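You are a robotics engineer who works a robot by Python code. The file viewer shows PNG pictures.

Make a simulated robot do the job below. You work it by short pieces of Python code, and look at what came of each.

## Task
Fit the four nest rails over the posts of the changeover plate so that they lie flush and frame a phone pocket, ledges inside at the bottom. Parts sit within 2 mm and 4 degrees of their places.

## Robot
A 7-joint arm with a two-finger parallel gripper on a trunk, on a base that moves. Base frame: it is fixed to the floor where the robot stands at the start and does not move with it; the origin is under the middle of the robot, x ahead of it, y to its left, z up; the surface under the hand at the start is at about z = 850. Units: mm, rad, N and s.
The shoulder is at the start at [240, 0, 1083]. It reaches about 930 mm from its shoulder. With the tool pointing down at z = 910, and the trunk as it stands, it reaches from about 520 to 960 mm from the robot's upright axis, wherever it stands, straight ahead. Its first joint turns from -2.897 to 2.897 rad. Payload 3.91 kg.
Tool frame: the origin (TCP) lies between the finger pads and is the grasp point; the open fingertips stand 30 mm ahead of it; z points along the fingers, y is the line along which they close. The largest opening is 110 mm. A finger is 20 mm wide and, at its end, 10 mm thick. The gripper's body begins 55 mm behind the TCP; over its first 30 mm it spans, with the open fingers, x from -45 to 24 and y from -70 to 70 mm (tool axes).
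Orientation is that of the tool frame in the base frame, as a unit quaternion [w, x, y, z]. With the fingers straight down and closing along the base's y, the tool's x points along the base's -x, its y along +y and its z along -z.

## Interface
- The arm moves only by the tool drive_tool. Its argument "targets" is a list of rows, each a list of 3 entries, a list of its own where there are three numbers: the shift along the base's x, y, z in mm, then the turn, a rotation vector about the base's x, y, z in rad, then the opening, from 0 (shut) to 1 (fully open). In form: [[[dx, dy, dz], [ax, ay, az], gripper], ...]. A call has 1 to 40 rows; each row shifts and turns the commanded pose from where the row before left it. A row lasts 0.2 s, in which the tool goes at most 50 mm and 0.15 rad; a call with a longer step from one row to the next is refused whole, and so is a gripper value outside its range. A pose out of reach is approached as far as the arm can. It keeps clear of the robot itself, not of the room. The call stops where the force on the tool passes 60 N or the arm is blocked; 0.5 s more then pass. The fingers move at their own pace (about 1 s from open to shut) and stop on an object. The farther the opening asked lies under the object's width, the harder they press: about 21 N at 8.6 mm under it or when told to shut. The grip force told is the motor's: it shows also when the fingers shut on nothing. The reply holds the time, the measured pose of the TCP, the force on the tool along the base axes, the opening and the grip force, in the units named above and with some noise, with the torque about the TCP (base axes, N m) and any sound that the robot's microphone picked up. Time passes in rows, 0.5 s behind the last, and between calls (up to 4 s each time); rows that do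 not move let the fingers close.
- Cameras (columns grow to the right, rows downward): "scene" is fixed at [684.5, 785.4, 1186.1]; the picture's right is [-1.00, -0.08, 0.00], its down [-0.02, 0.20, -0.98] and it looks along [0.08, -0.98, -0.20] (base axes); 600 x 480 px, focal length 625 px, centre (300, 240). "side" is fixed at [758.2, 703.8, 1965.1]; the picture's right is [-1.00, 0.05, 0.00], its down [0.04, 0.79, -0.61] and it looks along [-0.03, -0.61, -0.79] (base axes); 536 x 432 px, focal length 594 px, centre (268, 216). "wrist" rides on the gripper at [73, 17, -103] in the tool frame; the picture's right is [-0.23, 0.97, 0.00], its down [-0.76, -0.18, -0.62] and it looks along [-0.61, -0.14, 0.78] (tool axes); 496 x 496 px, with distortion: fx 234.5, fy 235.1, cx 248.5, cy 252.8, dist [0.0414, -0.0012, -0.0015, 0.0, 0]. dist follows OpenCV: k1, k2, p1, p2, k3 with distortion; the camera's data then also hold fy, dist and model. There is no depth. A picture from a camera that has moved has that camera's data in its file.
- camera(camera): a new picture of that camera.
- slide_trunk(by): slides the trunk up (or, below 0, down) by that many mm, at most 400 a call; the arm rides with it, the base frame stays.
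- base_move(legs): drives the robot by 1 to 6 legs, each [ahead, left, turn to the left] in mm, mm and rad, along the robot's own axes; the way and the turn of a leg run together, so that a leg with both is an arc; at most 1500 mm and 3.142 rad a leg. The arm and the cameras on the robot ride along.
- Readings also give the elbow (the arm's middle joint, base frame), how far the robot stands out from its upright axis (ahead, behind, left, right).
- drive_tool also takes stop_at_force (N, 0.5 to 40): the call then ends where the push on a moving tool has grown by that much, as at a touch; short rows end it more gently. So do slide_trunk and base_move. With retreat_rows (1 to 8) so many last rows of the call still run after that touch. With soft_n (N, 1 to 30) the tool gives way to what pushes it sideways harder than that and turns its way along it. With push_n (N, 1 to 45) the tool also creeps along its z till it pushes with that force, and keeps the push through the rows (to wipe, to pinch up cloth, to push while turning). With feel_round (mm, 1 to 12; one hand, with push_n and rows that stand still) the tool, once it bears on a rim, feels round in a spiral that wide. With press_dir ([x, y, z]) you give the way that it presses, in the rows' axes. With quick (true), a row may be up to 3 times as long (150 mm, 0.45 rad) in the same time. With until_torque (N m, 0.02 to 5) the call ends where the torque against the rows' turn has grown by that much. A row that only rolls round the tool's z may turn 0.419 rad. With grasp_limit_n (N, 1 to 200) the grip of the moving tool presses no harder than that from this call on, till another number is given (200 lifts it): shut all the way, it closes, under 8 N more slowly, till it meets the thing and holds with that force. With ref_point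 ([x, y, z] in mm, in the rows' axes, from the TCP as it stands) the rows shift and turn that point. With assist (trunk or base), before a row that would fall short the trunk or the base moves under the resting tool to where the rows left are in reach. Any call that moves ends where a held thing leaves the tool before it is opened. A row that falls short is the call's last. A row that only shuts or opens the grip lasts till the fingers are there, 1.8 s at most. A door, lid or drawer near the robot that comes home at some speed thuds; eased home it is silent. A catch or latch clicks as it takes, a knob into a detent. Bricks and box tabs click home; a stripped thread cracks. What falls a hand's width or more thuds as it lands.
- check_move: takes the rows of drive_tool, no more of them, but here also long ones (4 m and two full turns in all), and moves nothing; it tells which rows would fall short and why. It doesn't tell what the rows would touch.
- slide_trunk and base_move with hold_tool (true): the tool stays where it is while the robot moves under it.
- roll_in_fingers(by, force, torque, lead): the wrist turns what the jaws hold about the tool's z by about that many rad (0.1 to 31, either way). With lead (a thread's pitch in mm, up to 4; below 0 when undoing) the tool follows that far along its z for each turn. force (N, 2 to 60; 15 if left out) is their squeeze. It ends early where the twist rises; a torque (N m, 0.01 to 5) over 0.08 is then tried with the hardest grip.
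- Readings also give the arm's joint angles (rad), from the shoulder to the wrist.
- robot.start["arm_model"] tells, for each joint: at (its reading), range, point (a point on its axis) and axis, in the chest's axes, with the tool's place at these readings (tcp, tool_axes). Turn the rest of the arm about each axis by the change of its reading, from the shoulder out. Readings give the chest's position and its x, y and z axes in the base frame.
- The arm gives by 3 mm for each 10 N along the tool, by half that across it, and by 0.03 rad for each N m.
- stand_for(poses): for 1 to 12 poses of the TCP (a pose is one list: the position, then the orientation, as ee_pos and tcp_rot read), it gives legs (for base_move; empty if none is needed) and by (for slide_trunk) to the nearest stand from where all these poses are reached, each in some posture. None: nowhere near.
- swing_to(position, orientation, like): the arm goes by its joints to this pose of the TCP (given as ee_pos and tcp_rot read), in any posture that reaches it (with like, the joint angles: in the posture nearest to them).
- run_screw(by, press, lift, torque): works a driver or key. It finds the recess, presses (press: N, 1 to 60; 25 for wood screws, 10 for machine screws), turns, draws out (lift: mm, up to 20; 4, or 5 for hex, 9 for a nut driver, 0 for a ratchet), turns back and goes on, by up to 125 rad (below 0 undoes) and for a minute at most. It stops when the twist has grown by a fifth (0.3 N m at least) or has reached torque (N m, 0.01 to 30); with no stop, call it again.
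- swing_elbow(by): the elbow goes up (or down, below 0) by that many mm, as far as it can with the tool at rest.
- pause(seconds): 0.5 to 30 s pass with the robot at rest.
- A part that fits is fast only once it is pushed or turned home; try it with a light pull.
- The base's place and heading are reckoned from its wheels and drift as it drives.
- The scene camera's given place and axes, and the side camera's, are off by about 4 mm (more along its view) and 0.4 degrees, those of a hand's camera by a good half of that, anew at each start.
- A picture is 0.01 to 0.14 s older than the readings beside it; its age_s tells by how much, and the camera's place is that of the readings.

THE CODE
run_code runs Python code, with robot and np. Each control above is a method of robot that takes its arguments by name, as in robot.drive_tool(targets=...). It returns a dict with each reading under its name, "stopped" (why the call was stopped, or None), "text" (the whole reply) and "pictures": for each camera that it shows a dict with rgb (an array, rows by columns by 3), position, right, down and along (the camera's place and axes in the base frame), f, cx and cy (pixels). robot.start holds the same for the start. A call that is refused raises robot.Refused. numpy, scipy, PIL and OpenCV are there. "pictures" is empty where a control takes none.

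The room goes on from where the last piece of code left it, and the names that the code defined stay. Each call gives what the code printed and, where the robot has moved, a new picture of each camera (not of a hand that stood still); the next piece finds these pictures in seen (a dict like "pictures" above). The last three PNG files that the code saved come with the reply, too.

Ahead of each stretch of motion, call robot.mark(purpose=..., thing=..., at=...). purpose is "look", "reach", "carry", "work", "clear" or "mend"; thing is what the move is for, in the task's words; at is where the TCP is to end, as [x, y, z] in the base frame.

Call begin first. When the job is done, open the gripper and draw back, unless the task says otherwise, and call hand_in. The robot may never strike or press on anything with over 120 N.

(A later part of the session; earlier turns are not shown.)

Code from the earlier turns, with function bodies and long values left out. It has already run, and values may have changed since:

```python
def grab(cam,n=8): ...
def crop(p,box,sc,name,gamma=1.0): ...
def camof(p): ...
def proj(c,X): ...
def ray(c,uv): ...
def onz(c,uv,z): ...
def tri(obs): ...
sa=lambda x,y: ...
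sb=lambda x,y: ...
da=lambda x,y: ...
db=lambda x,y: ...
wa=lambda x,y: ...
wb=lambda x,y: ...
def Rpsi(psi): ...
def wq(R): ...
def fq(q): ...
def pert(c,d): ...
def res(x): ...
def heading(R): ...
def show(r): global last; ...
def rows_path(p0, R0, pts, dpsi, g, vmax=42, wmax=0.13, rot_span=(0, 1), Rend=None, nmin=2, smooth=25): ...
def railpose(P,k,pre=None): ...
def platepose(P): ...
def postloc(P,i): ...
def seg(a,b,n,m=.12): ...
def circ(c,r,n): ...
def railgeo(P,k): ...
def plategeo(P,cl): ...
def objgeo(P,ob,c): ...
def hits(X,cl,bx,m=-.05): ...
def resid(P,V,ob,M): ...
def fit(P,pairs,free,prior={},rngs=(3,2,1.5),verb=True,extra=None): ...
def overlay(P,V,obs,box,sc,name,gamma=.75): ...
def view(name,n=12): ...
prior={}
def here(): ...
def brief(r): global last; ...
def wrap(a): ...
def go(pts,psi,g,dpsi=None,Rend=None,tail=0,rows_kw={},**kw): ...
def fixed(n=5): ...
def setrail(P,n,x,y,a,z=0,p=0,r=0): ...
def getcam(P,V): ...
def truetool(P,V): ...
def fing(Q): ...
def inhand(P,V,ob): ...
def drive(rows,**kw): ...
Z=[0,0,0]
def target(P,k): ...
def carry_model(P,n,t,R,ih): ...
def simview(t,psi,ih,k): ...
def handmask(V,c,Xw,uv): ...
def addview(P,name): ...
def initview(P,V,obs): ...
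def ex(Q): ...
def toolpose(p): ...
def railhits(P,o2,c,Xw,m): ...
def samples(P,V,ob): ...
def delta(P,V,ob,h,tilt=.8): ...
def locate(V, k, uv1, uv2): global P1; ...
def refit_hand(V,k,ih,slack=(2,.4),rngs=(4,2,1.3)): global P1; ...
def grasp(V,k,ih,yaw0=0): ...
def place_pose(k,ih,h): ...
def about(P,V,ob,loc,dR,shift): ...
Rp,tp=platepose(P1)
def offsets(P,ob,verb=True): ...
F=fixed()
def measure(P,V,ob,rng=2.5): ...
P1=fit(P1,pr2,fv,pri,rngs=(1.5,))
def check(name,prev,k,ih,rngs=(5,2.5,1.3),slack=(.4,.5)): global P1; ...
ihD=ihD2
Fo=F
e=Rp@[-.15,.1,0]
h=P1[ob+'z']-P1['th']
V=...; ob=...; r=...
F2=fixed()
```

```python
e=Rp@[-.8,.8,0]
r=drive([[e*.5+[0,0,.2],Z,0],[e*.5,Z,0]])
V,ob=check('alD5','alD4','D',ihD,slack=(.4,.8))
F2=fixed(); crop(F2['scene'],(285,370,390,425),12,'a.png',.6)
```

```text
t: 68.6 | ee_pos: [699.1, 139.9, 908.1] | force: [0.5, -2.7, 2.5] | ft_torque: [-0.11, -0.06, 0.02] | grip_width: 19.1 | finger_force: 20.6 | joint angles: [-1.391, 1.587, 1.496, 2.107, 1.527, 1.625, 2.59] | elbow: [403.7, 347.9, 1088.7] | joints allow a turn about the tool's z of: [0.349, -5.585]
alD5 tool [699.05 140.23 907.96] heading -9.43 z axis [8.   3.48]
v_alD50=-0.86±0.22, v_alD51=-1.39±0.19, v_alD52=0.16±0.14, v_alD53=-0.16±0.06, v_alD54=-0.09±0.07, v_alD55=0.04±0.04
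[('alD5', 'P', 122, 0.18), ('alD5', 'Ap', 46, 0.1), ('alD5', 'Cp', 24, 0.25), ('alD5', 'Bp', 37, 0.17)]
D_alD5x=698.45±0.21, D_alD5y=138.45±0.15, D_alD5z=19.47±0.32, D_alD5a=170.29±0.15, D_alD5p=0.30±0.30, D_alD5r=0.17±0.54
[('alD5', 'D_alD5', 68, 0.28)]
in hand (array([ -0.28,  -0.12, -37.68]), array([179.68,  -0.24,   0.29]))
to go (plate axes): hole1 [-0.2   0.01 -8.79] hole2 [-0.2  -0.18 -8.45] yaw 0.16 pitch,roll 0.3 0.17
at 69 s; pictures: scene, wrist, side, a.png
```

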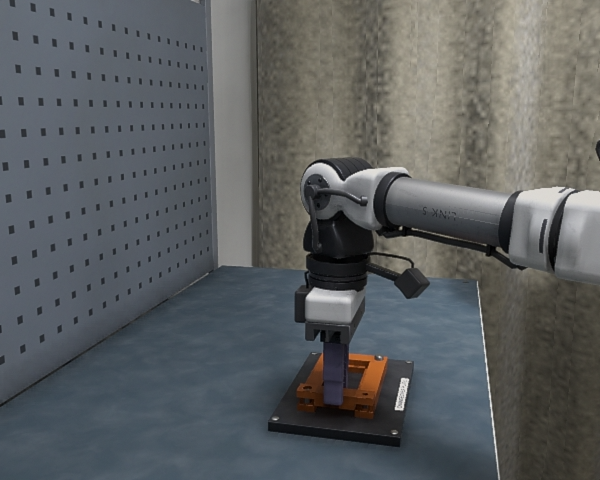

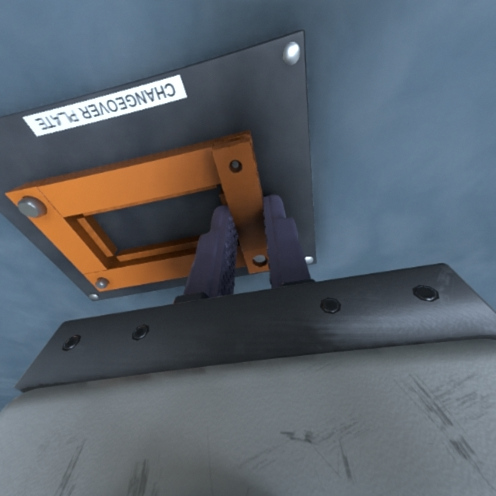

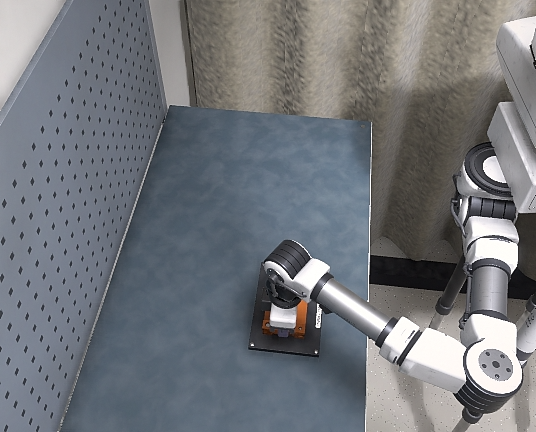

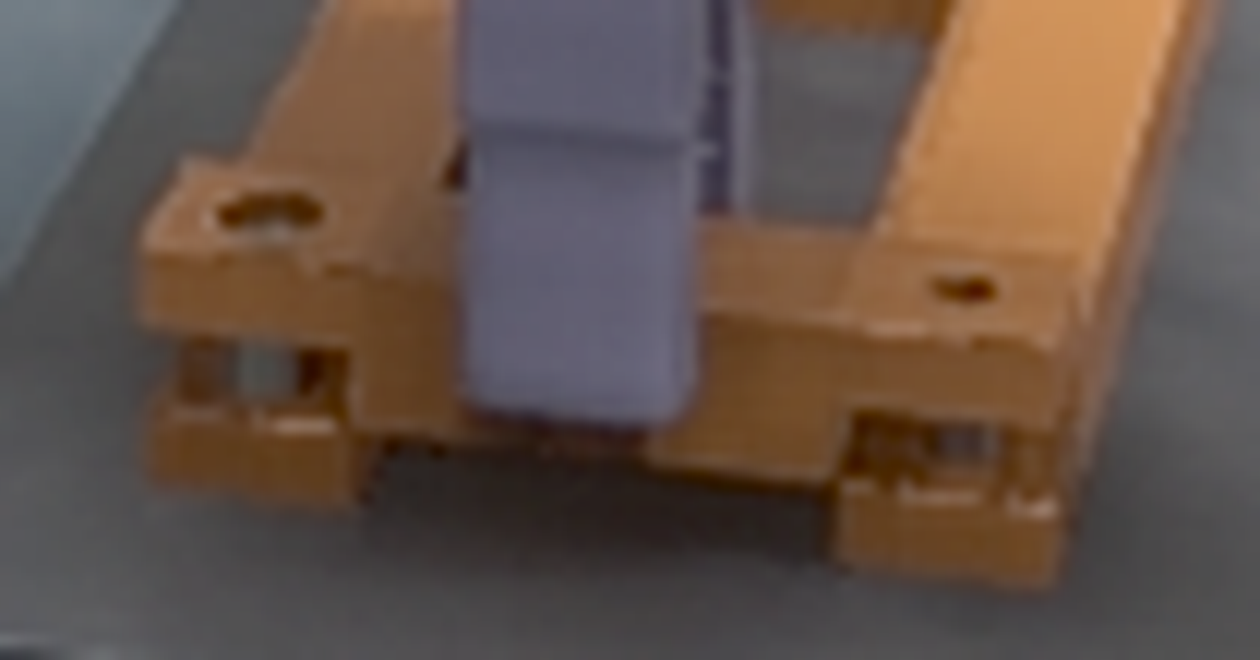

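```python
e=Rp@[-.8,-.1,0]
r=drive([[e*.5+[0,0,-.3],Z,0],[e*.5+[0,0,-.3],Z,0]])
V,ob=check('alD6','alD5','D',ihD,slack=(.4,.8))
F2=fixed(); crop(F2['scene'],(285,370,390,425),12,'a.png',.6)
```

```text
t: 69.1 | ee_pos: [699.0, 140.0, 908.1] | force: [1.7, -2.6, 5.3] | ft_torque: [-0.11, -0.11, 0.03] | grip_width: 19.1 | finger_force: 20.8 | joint angles: [-1.391, 1.585, 1.496, 2.107, 1.529, 1.623, 2.59] | elbow: [402.7, 349.2, 1090.2] | joints allow a turn about the tool's z of: [0.349, -5.585]
alD6 tool [698.94 140.21 907.9 ] heading -9.42 z axis [9.84 3.1 ]
v_alD60=-0.73±0.22, v_alD61=-1.34±0.19, v_alD62=0.18±0.14, v_alD63=-0.17±0.06, v_alD64=-0.05±0.07, v_alD65=0.04±0.04
[('alD6', 'P', 124, 0.17), ('alD6', 'Ap', 46, 0.08), ('alD6', 'Cp', 24, 0.3), ('alD6', 'Bp', 38, 0.18)]
D_alD6x=698.44±0.21, D_alD6y=138.42±0.14, D_alD6z=19.45±0.32, D_alD6a=170.30±0.15, D_alD6p=0.38±0.30, D_alD6r=0.19±0.53
[('alD6', 'D_alD6', 68, 0.25)]
in hand (array([ -0.27,  -0.13, -37.66]), array([179.67,  -0.23,   0.3 ]))
to go (plate axes): hole1 [-0.2   0.03 -8.82] hole2 [-0.2  -0.14 -8.38] yaw 0.15 pitch,roll 0.38 0.19
at 69 s; pictures: scene, wrist, side, a.png
```

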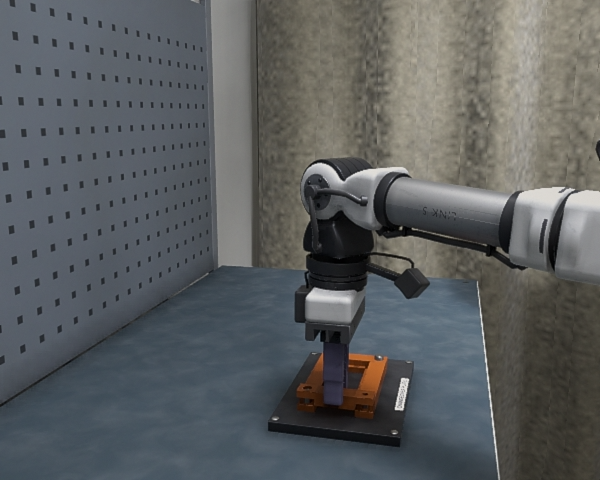

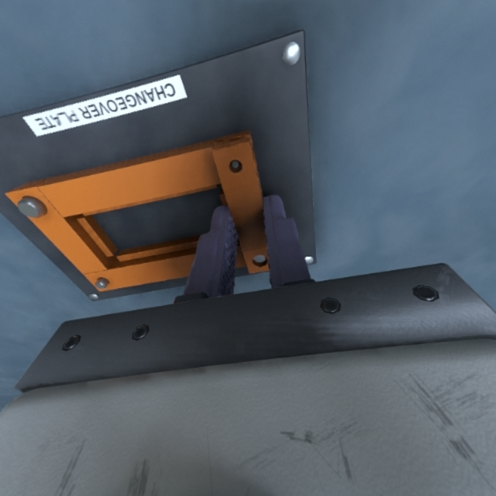

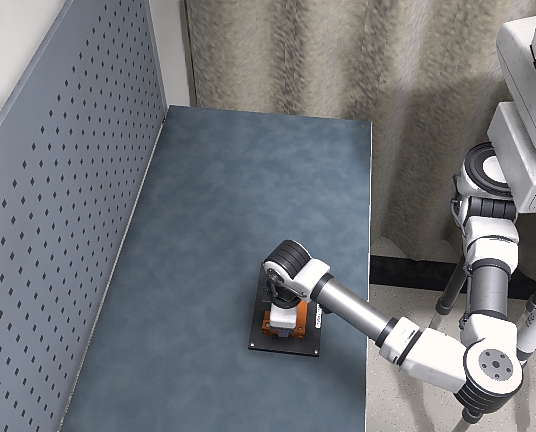

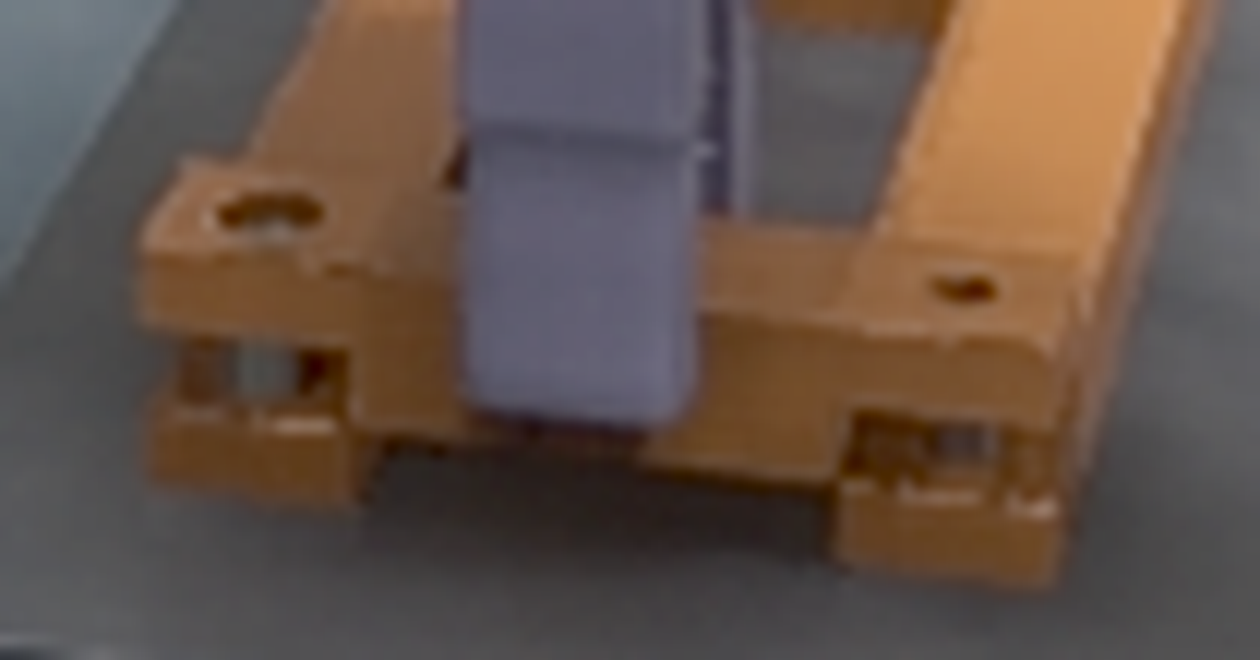

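```python
e=Rp@[-.6,0,0]
r=drive([[e*.5+[0,0,.8],Z,0],[e*.5+[0,0,.4],Z,0]])
V,ob=check('alD7','alD6','D',ihD,slack=(.4,.8))
F2=fixed(); crop(F2['scene'],(285,370,390,425),12,'a.png',.6)
```

```text
t: 69.8 | ee_pos: [699.4, 140.3, 905.7] | force: [4.0, -5.3, -1.5] | ft_torque: [-0.15, -0.05, 0.05] | grip_width: 19.1 | finger_force: 21.2 | joint angles: [-1.393, 1.585, 1.497, 2.11, 1.531, 1.621, 2.59] | elbow: [402.7, 349.2, 1090.2] | joints allow a turn about the tool's z of: [0.349, -5.585]
alD7 tool [699.12 140.46 906.07] heading -9.4 z axis [8.49 4.32]
v_alD70=-1.22±0.21, v_alD71=-1.37±0.17, v_alD72=0.30±0.14, v_alD73=-0.23±0.06, v_alD74=-0.03±0.07, v_alD75=-0.00±0.04
[('alD7', 'P', 139, 0.16), ('alD7', 'Ap', 45, 0.1), ('alD7', 'Cp', 26, 0.35), ('alD7', 'Bp', 36, 0.17)]
D_alD7x=698.01±0.21, D_alD7y=138.52±0.15, D_alD7z=17.81±0.31, D_alD7a=170.15±0.16, D_alD7p=0.25±0.29, D_alD7r=-0.00±0.54
[('alD7', 'D_alD7', 67, 0.28)]
in hand (array([ -0.27,  -0.14, -37.59]), array([179.55,  -0.25,   0.11]))
to go (plate axes): hole1 [ 0.24  0.08 -7.1 ] hole2 [ 0.24 -0.26 -6.81] yaw 0.3 pitch,roll 0.25 -0.0
at 70 s; pictures: scene, wrist, side, a.png
```

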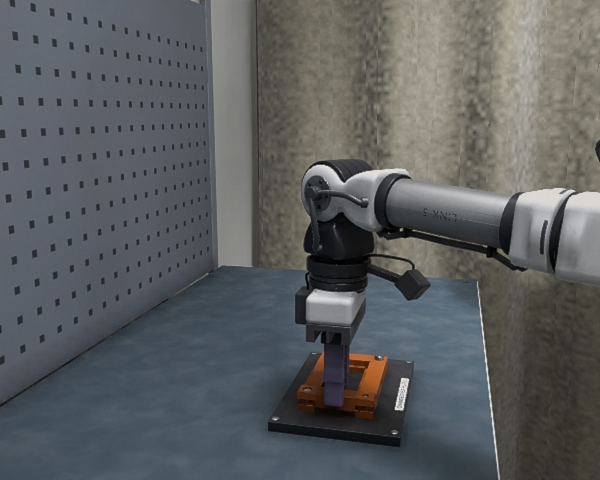

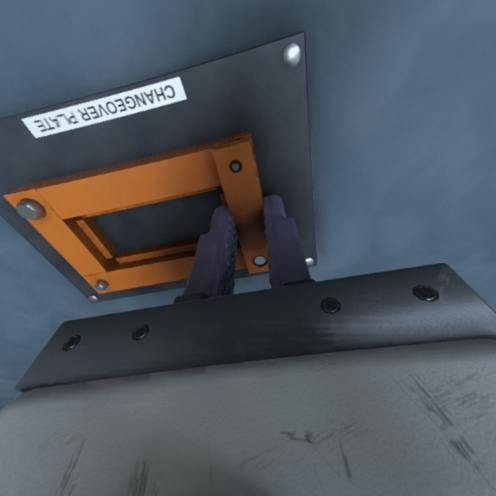

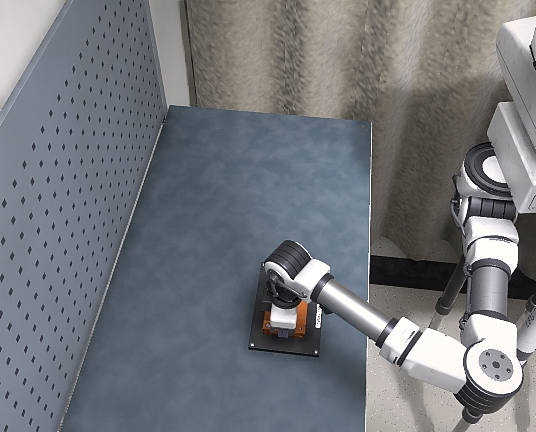

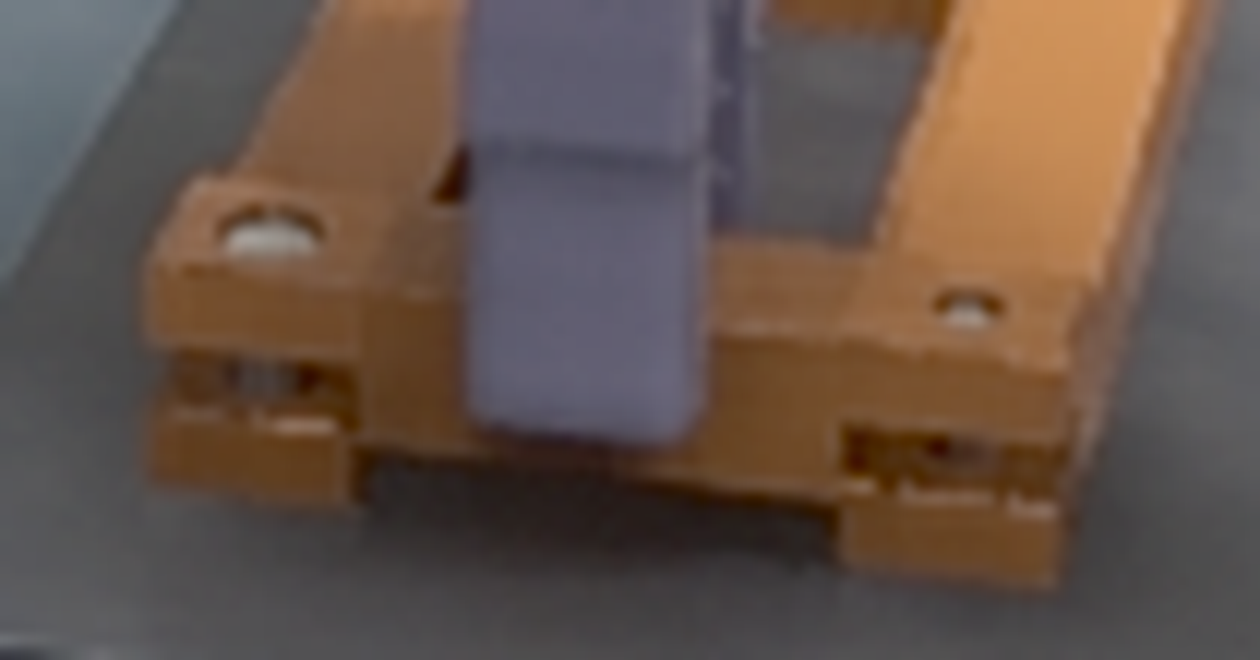

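```python
r=drive([[[.6,-.55,-3.5],[0,0,.001],0],[[.3,-.25,-3.5],Z,0],[[0,0,-2.3],Z,0]],stop_at_force=16)
V,ob=check('inD','alD7','D',ihD,slack=(.4,.8))
F2=fixed(); crop(F2['scene'],(285,370,390,425),12,'b.png',.6)
```

```text
t: 70.7 | ee_pos: [699.3, 139.6, 899.7] | force: [3.9, -3.3, 4.9] | ft_torque: [-0.11, -0.02, 0.01] | grip_width: 19.1 | finger_force: 21.1 | joint angles: [-1.393, 1.578, 1.511, 2.11, 1.543, 1.614, 2.59] | elbow: [400.4, 348.4, 1086.6] | joints allow a turn about the tool's z of: [0.349, -5.585]
inD tool [698.68 140.3  900.15] heading -9.36 z axis [8.89 2.3 ]
v_inD0=-0.58±0.20, v_inD1=-1.48±0.18, v_inD2=0.07±0.13, v_inD3=-0.14±0.06, v_inD4=0.00±0.07, v_inD5=-0.10±0.05
[('inD', 'P', 147, 0.26), ('inD', 'Ap', 45, 0.09), ('inD', 'Cp', 22, 0.33), ('inD', 'Bp', 35, 0.18)]
D_inDx=698.04±0.22, D_inDy=138.28±0.14, D_inDz=11.46±0.31, D_inDa=169.87±0.16, D_inDp=0.43±0.35, D_inDr=0.28±0.55
[('inD', 'D_inD', 49, 0.2)]
in hand (array([ -0.35,  -0.29, -37.8 ]), array([179.32,  -0.07,   0.36]))
to go (plate axes): hole1 [ 0.17  0.48 -0.86] hole2 [ 0.17 -0.19 -0.36] yaw 0.58 pitch,roll 0.43 0.28
at 71 s; pictures: scene, wrist, side, a.png, b.png
```

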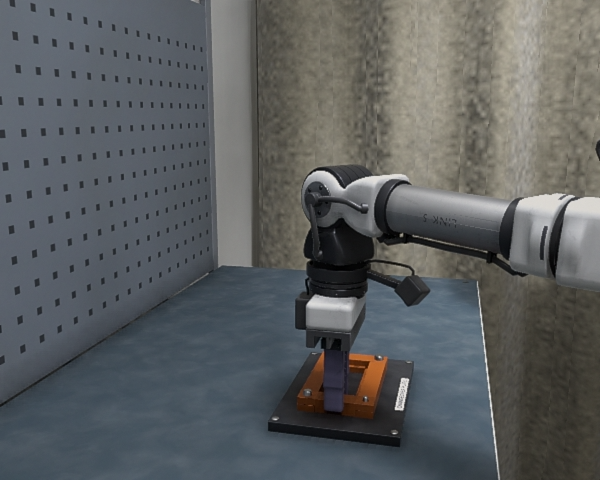

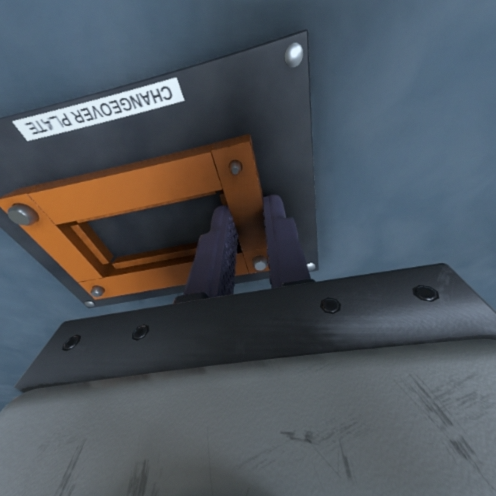

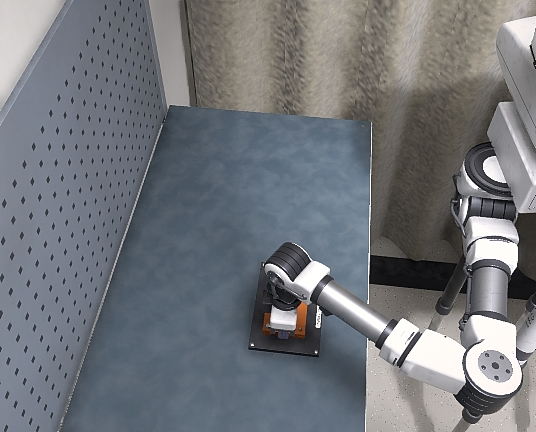

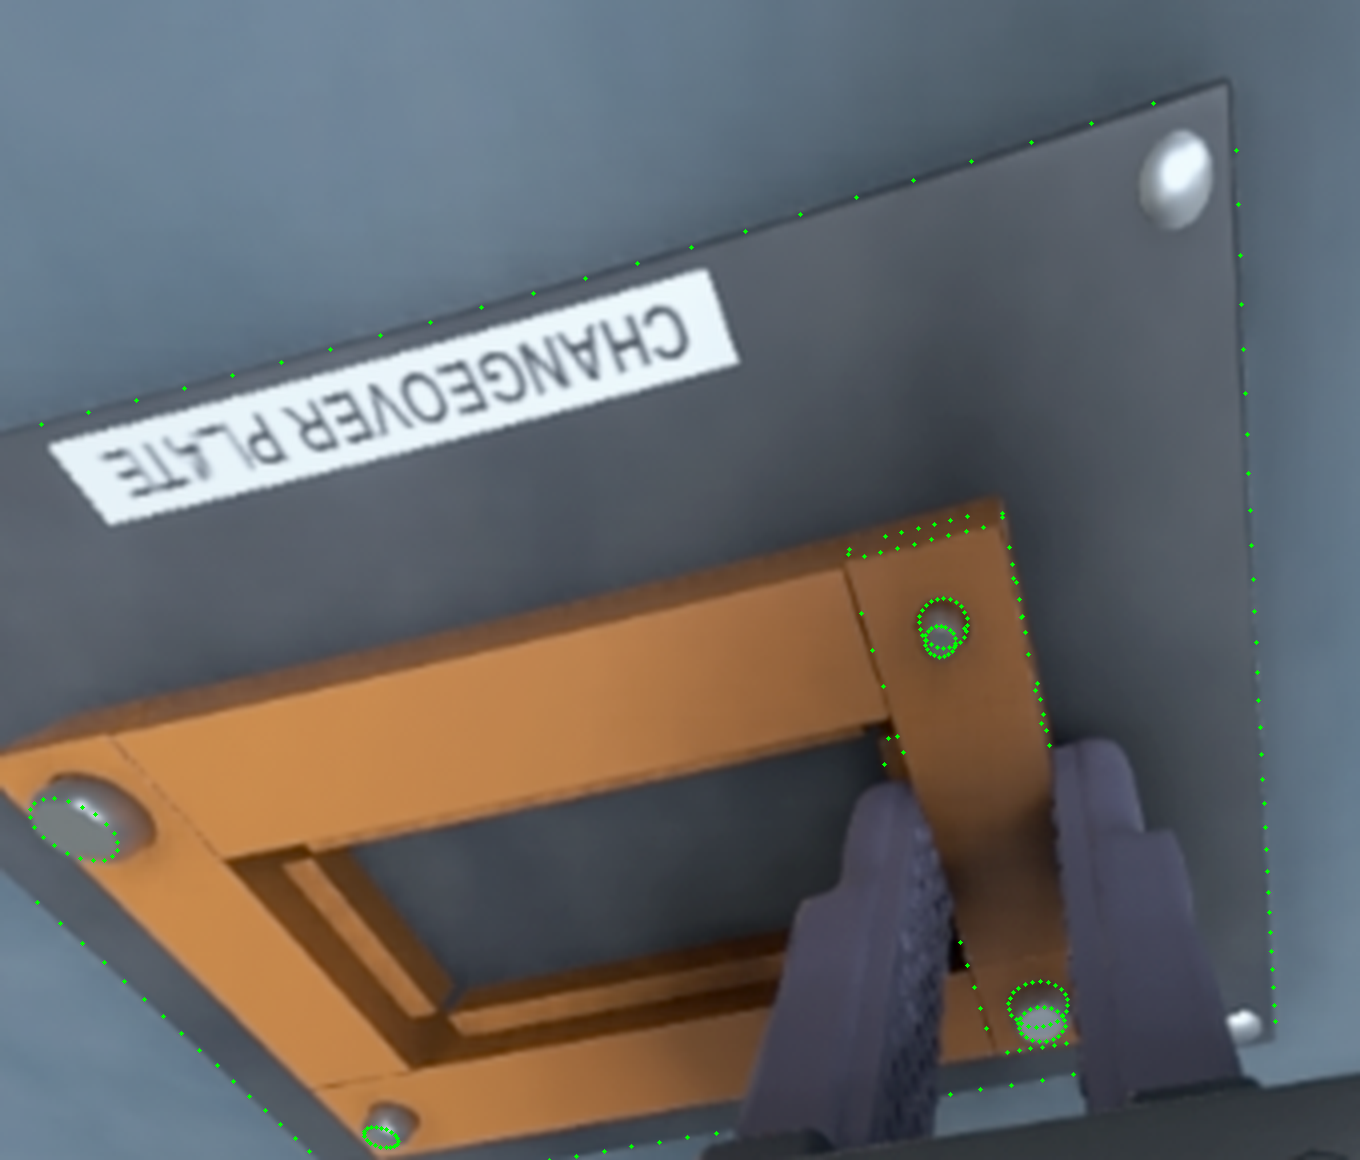

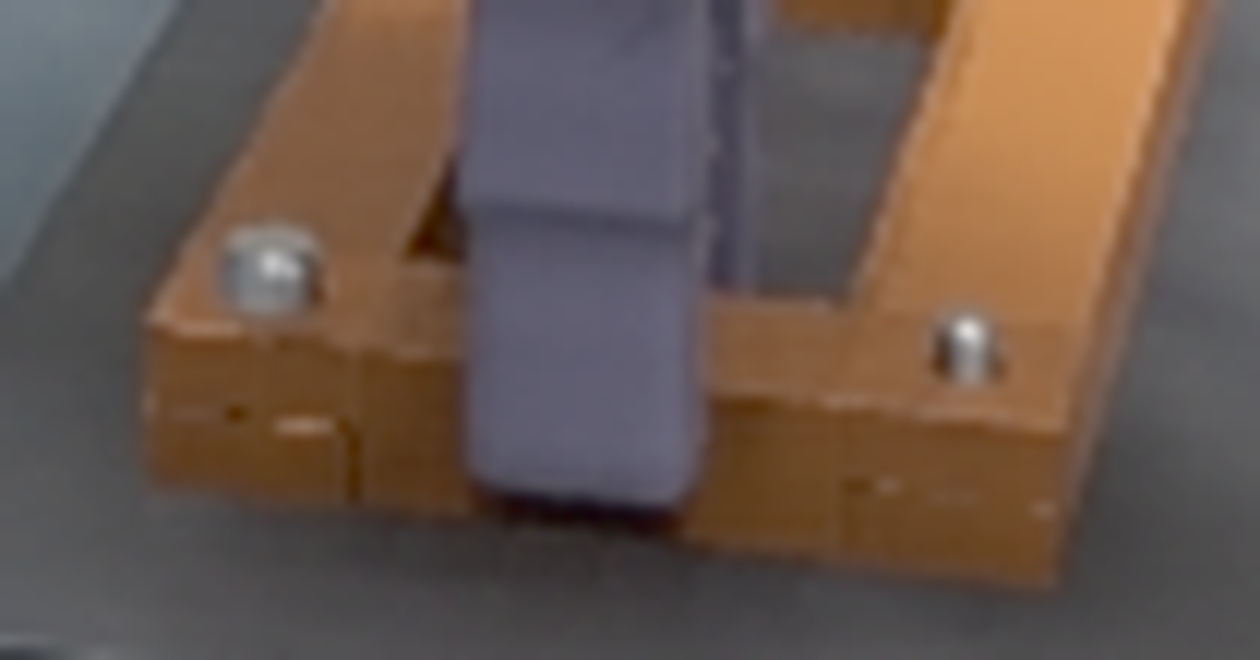

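```python
robot.mark(purpose='clear',thing='last short nest rail',at=[665,120,1040])
r=drive([[[.3,-.3,1.5],Z,0],[Z,Z,.36]])
t,R=here()
rows=rows_path(t,R,[t+[0,0,60],[665,120,1040]],0,.36,vmax=36)
for rw in rows[3:]: rw[2]=1.0
r=drive(rows)
V=view('end'); Fe=fixed()
crop(V,(40,60,330,290),4,'a.png',.8); crop(Fe['scene'],(262,335,420,450),8,'b.png',.7)
```

```text
t: 71.6 | ee_pos: [699.5, 141.4, 899.9] | force: [0.3, 0.6, -0.1] | ft_torque: [0.01, 0.0, -0.02] | grip_width: 40.2 | finger_force: 0.0 | joint angles: [-1.393, 1.576, 1.513, 2.11, 1.545, 1.614, 2.592] | elbow: [401.4, 350.1, 1085.6] | joints allow a turn about the tool's z of: [0.349, -5.585]
t: 73.4 | ee_pos: [664.3, 119.9, 1041.1] | force: [-0.7, -0.3, 0.1] | ft_torque: [0.0, 0.0, 0.0] | grip_width: 109.9 | finger_force: 0.0 | joint angles: [-1.433, 1.81, 1.232, 2.128, 1.192, 1.723, 2.543] | elbow: [386.1, 340.8, 1178.2] | joints allow a turn about the tool's z of: [0.524, -1.047]
end tool [ 663.93  121.13 1041.11] heading -9.26 z axis [2.1  8.35]
at 73 s; pictures: scene, wrist, side, a.png, b.png
```

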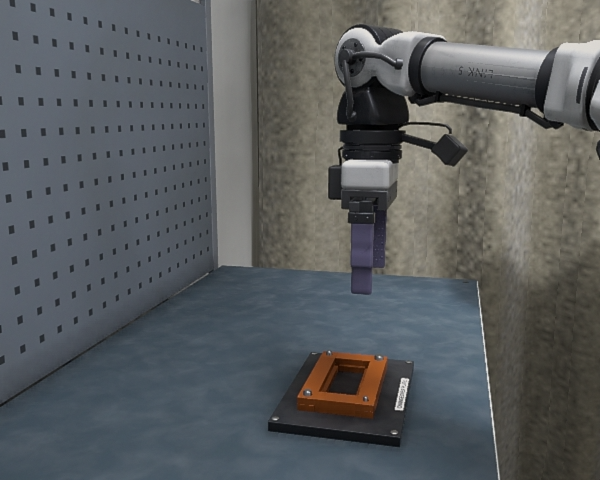

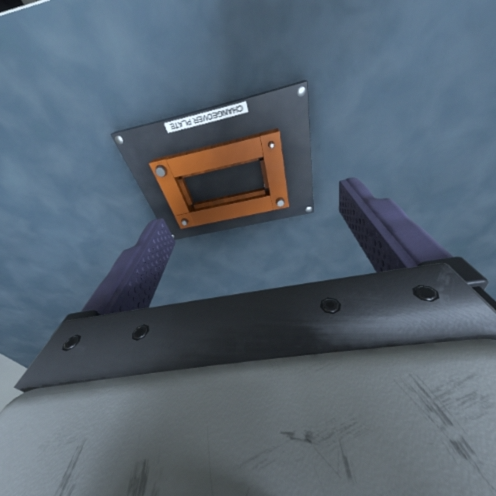

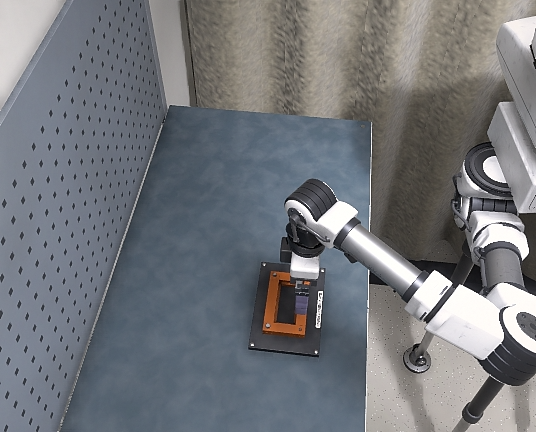

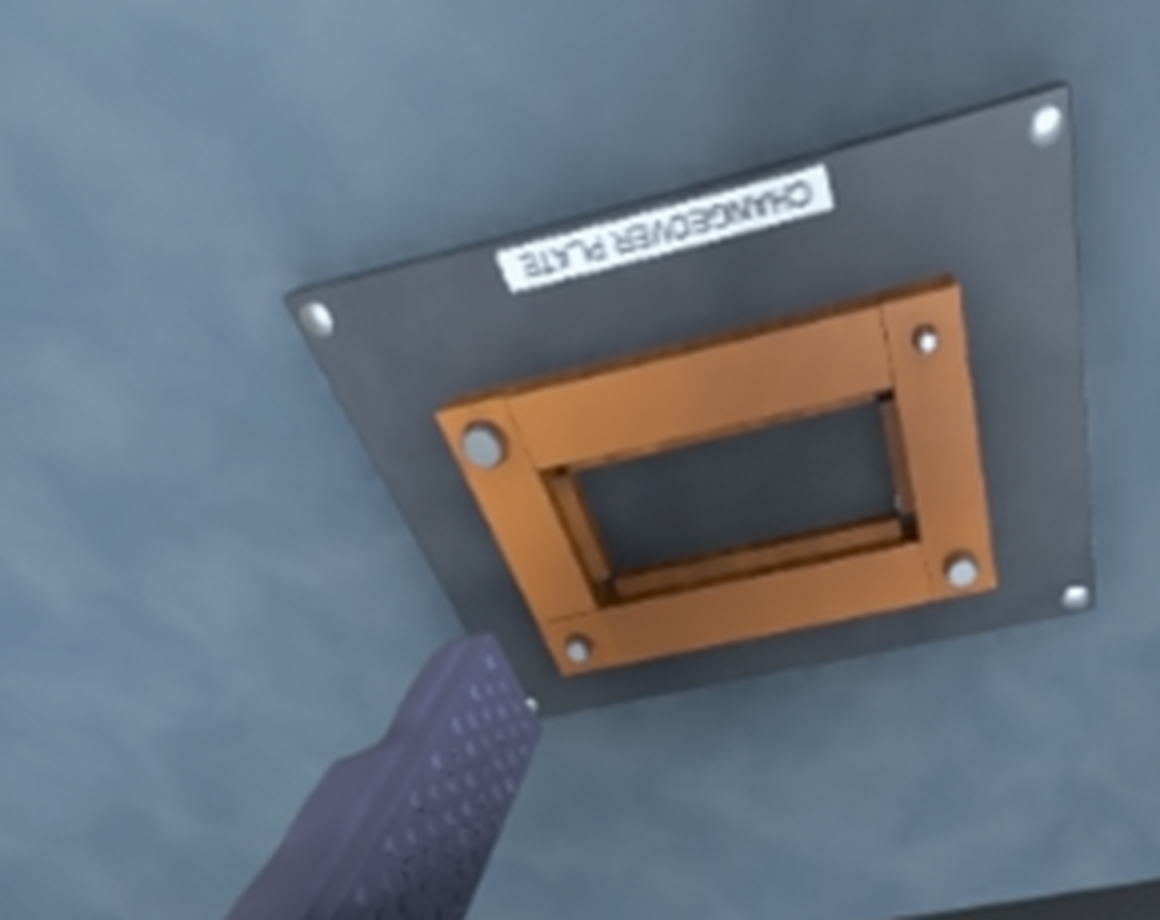

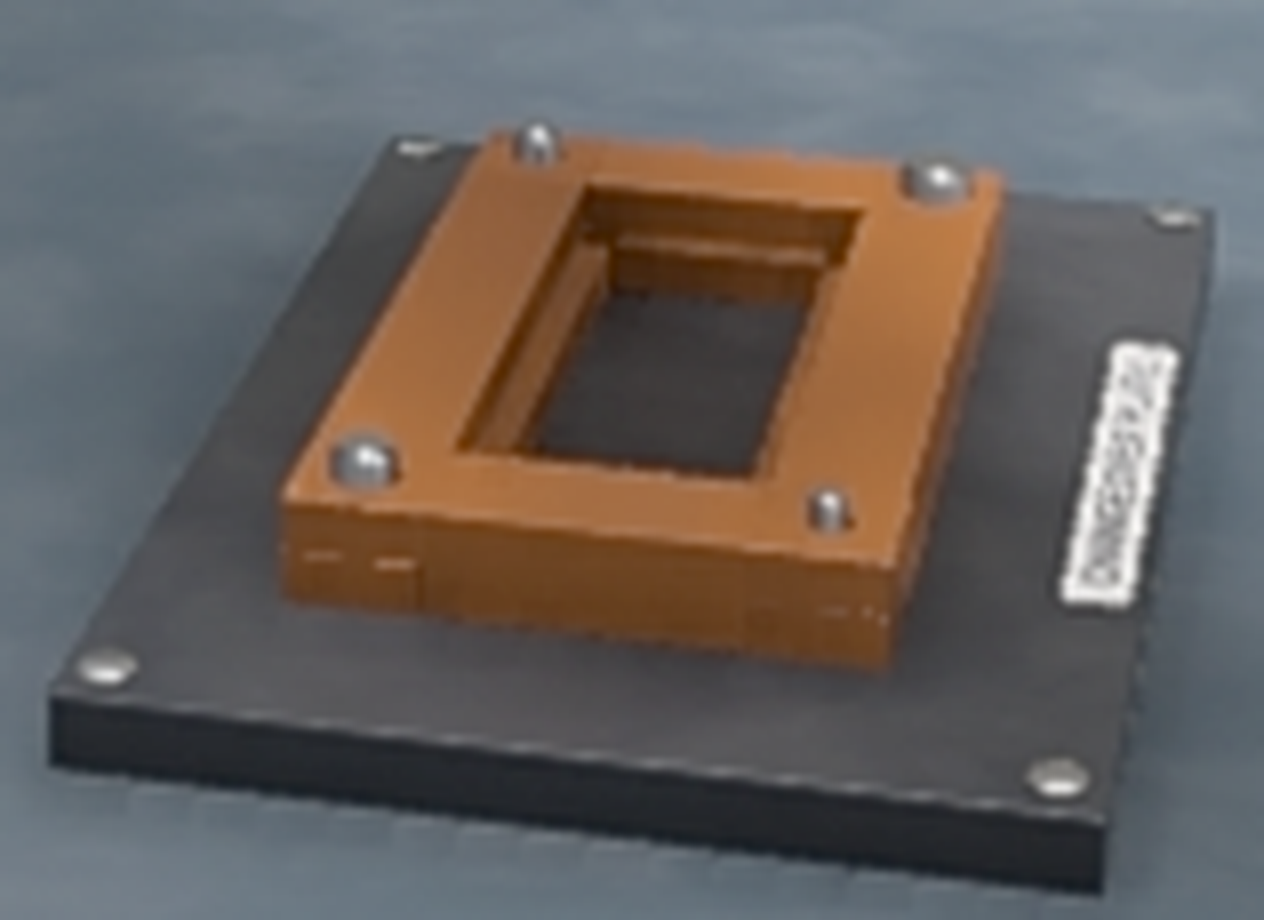

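```python
tD,aD=target(P1,'D'); setrail(P1,'Dp',tD[0],tD[1],aD,11.9); placed=['Ap','Cp','Bp','Dp']
V['occ']=list(placed); Fe['scene']['occ']=list(placed)
P1=fit(P1,[(V,o) for o in ['P']+placed],addview(P1,'end'),prior,rngs=(4,2,1.3),verb=False)
Q=fit(P1,[(v,o) for v in (V,Fe['scene']) for o in ['P']+placed],addview(P1,'end')+[o+s for o in placed for s in 'xyza'],prior,rngs=(2,1.3),verb=False)
for o in placed: print(o,end=' '); offsets(Q,o)
```

```text
Ap to go (plate axes): hole1 [ 0.1  -0.52 -1.23] hole2 [-0.25 -0.52 -1.23] yaw -0.16 pitch,roll 0 0
Cp to go (plate axes): hole1 [-0.41  0.39 -0.95] hole2 [-0.41  0.03 -0.95] yaw -0.31 pitch,roll 0 0
Bp to go (plate axes): hole1 [-0.17  0.24 -0.91] hole2 [-0.1   0.24 -0.91] yaw -0.03 pitch,roll 0 0
Dp to go (plate axes): hole1 [ 0.03  0.11 -1.25] hole2 [ 0.03  0.15 -1.25] yaw -0.04 pitch,roll 0 0
at 73 s; pictures: none, as the robot has not moved
```

Request:
hand_in()

```text
Handed in.
```

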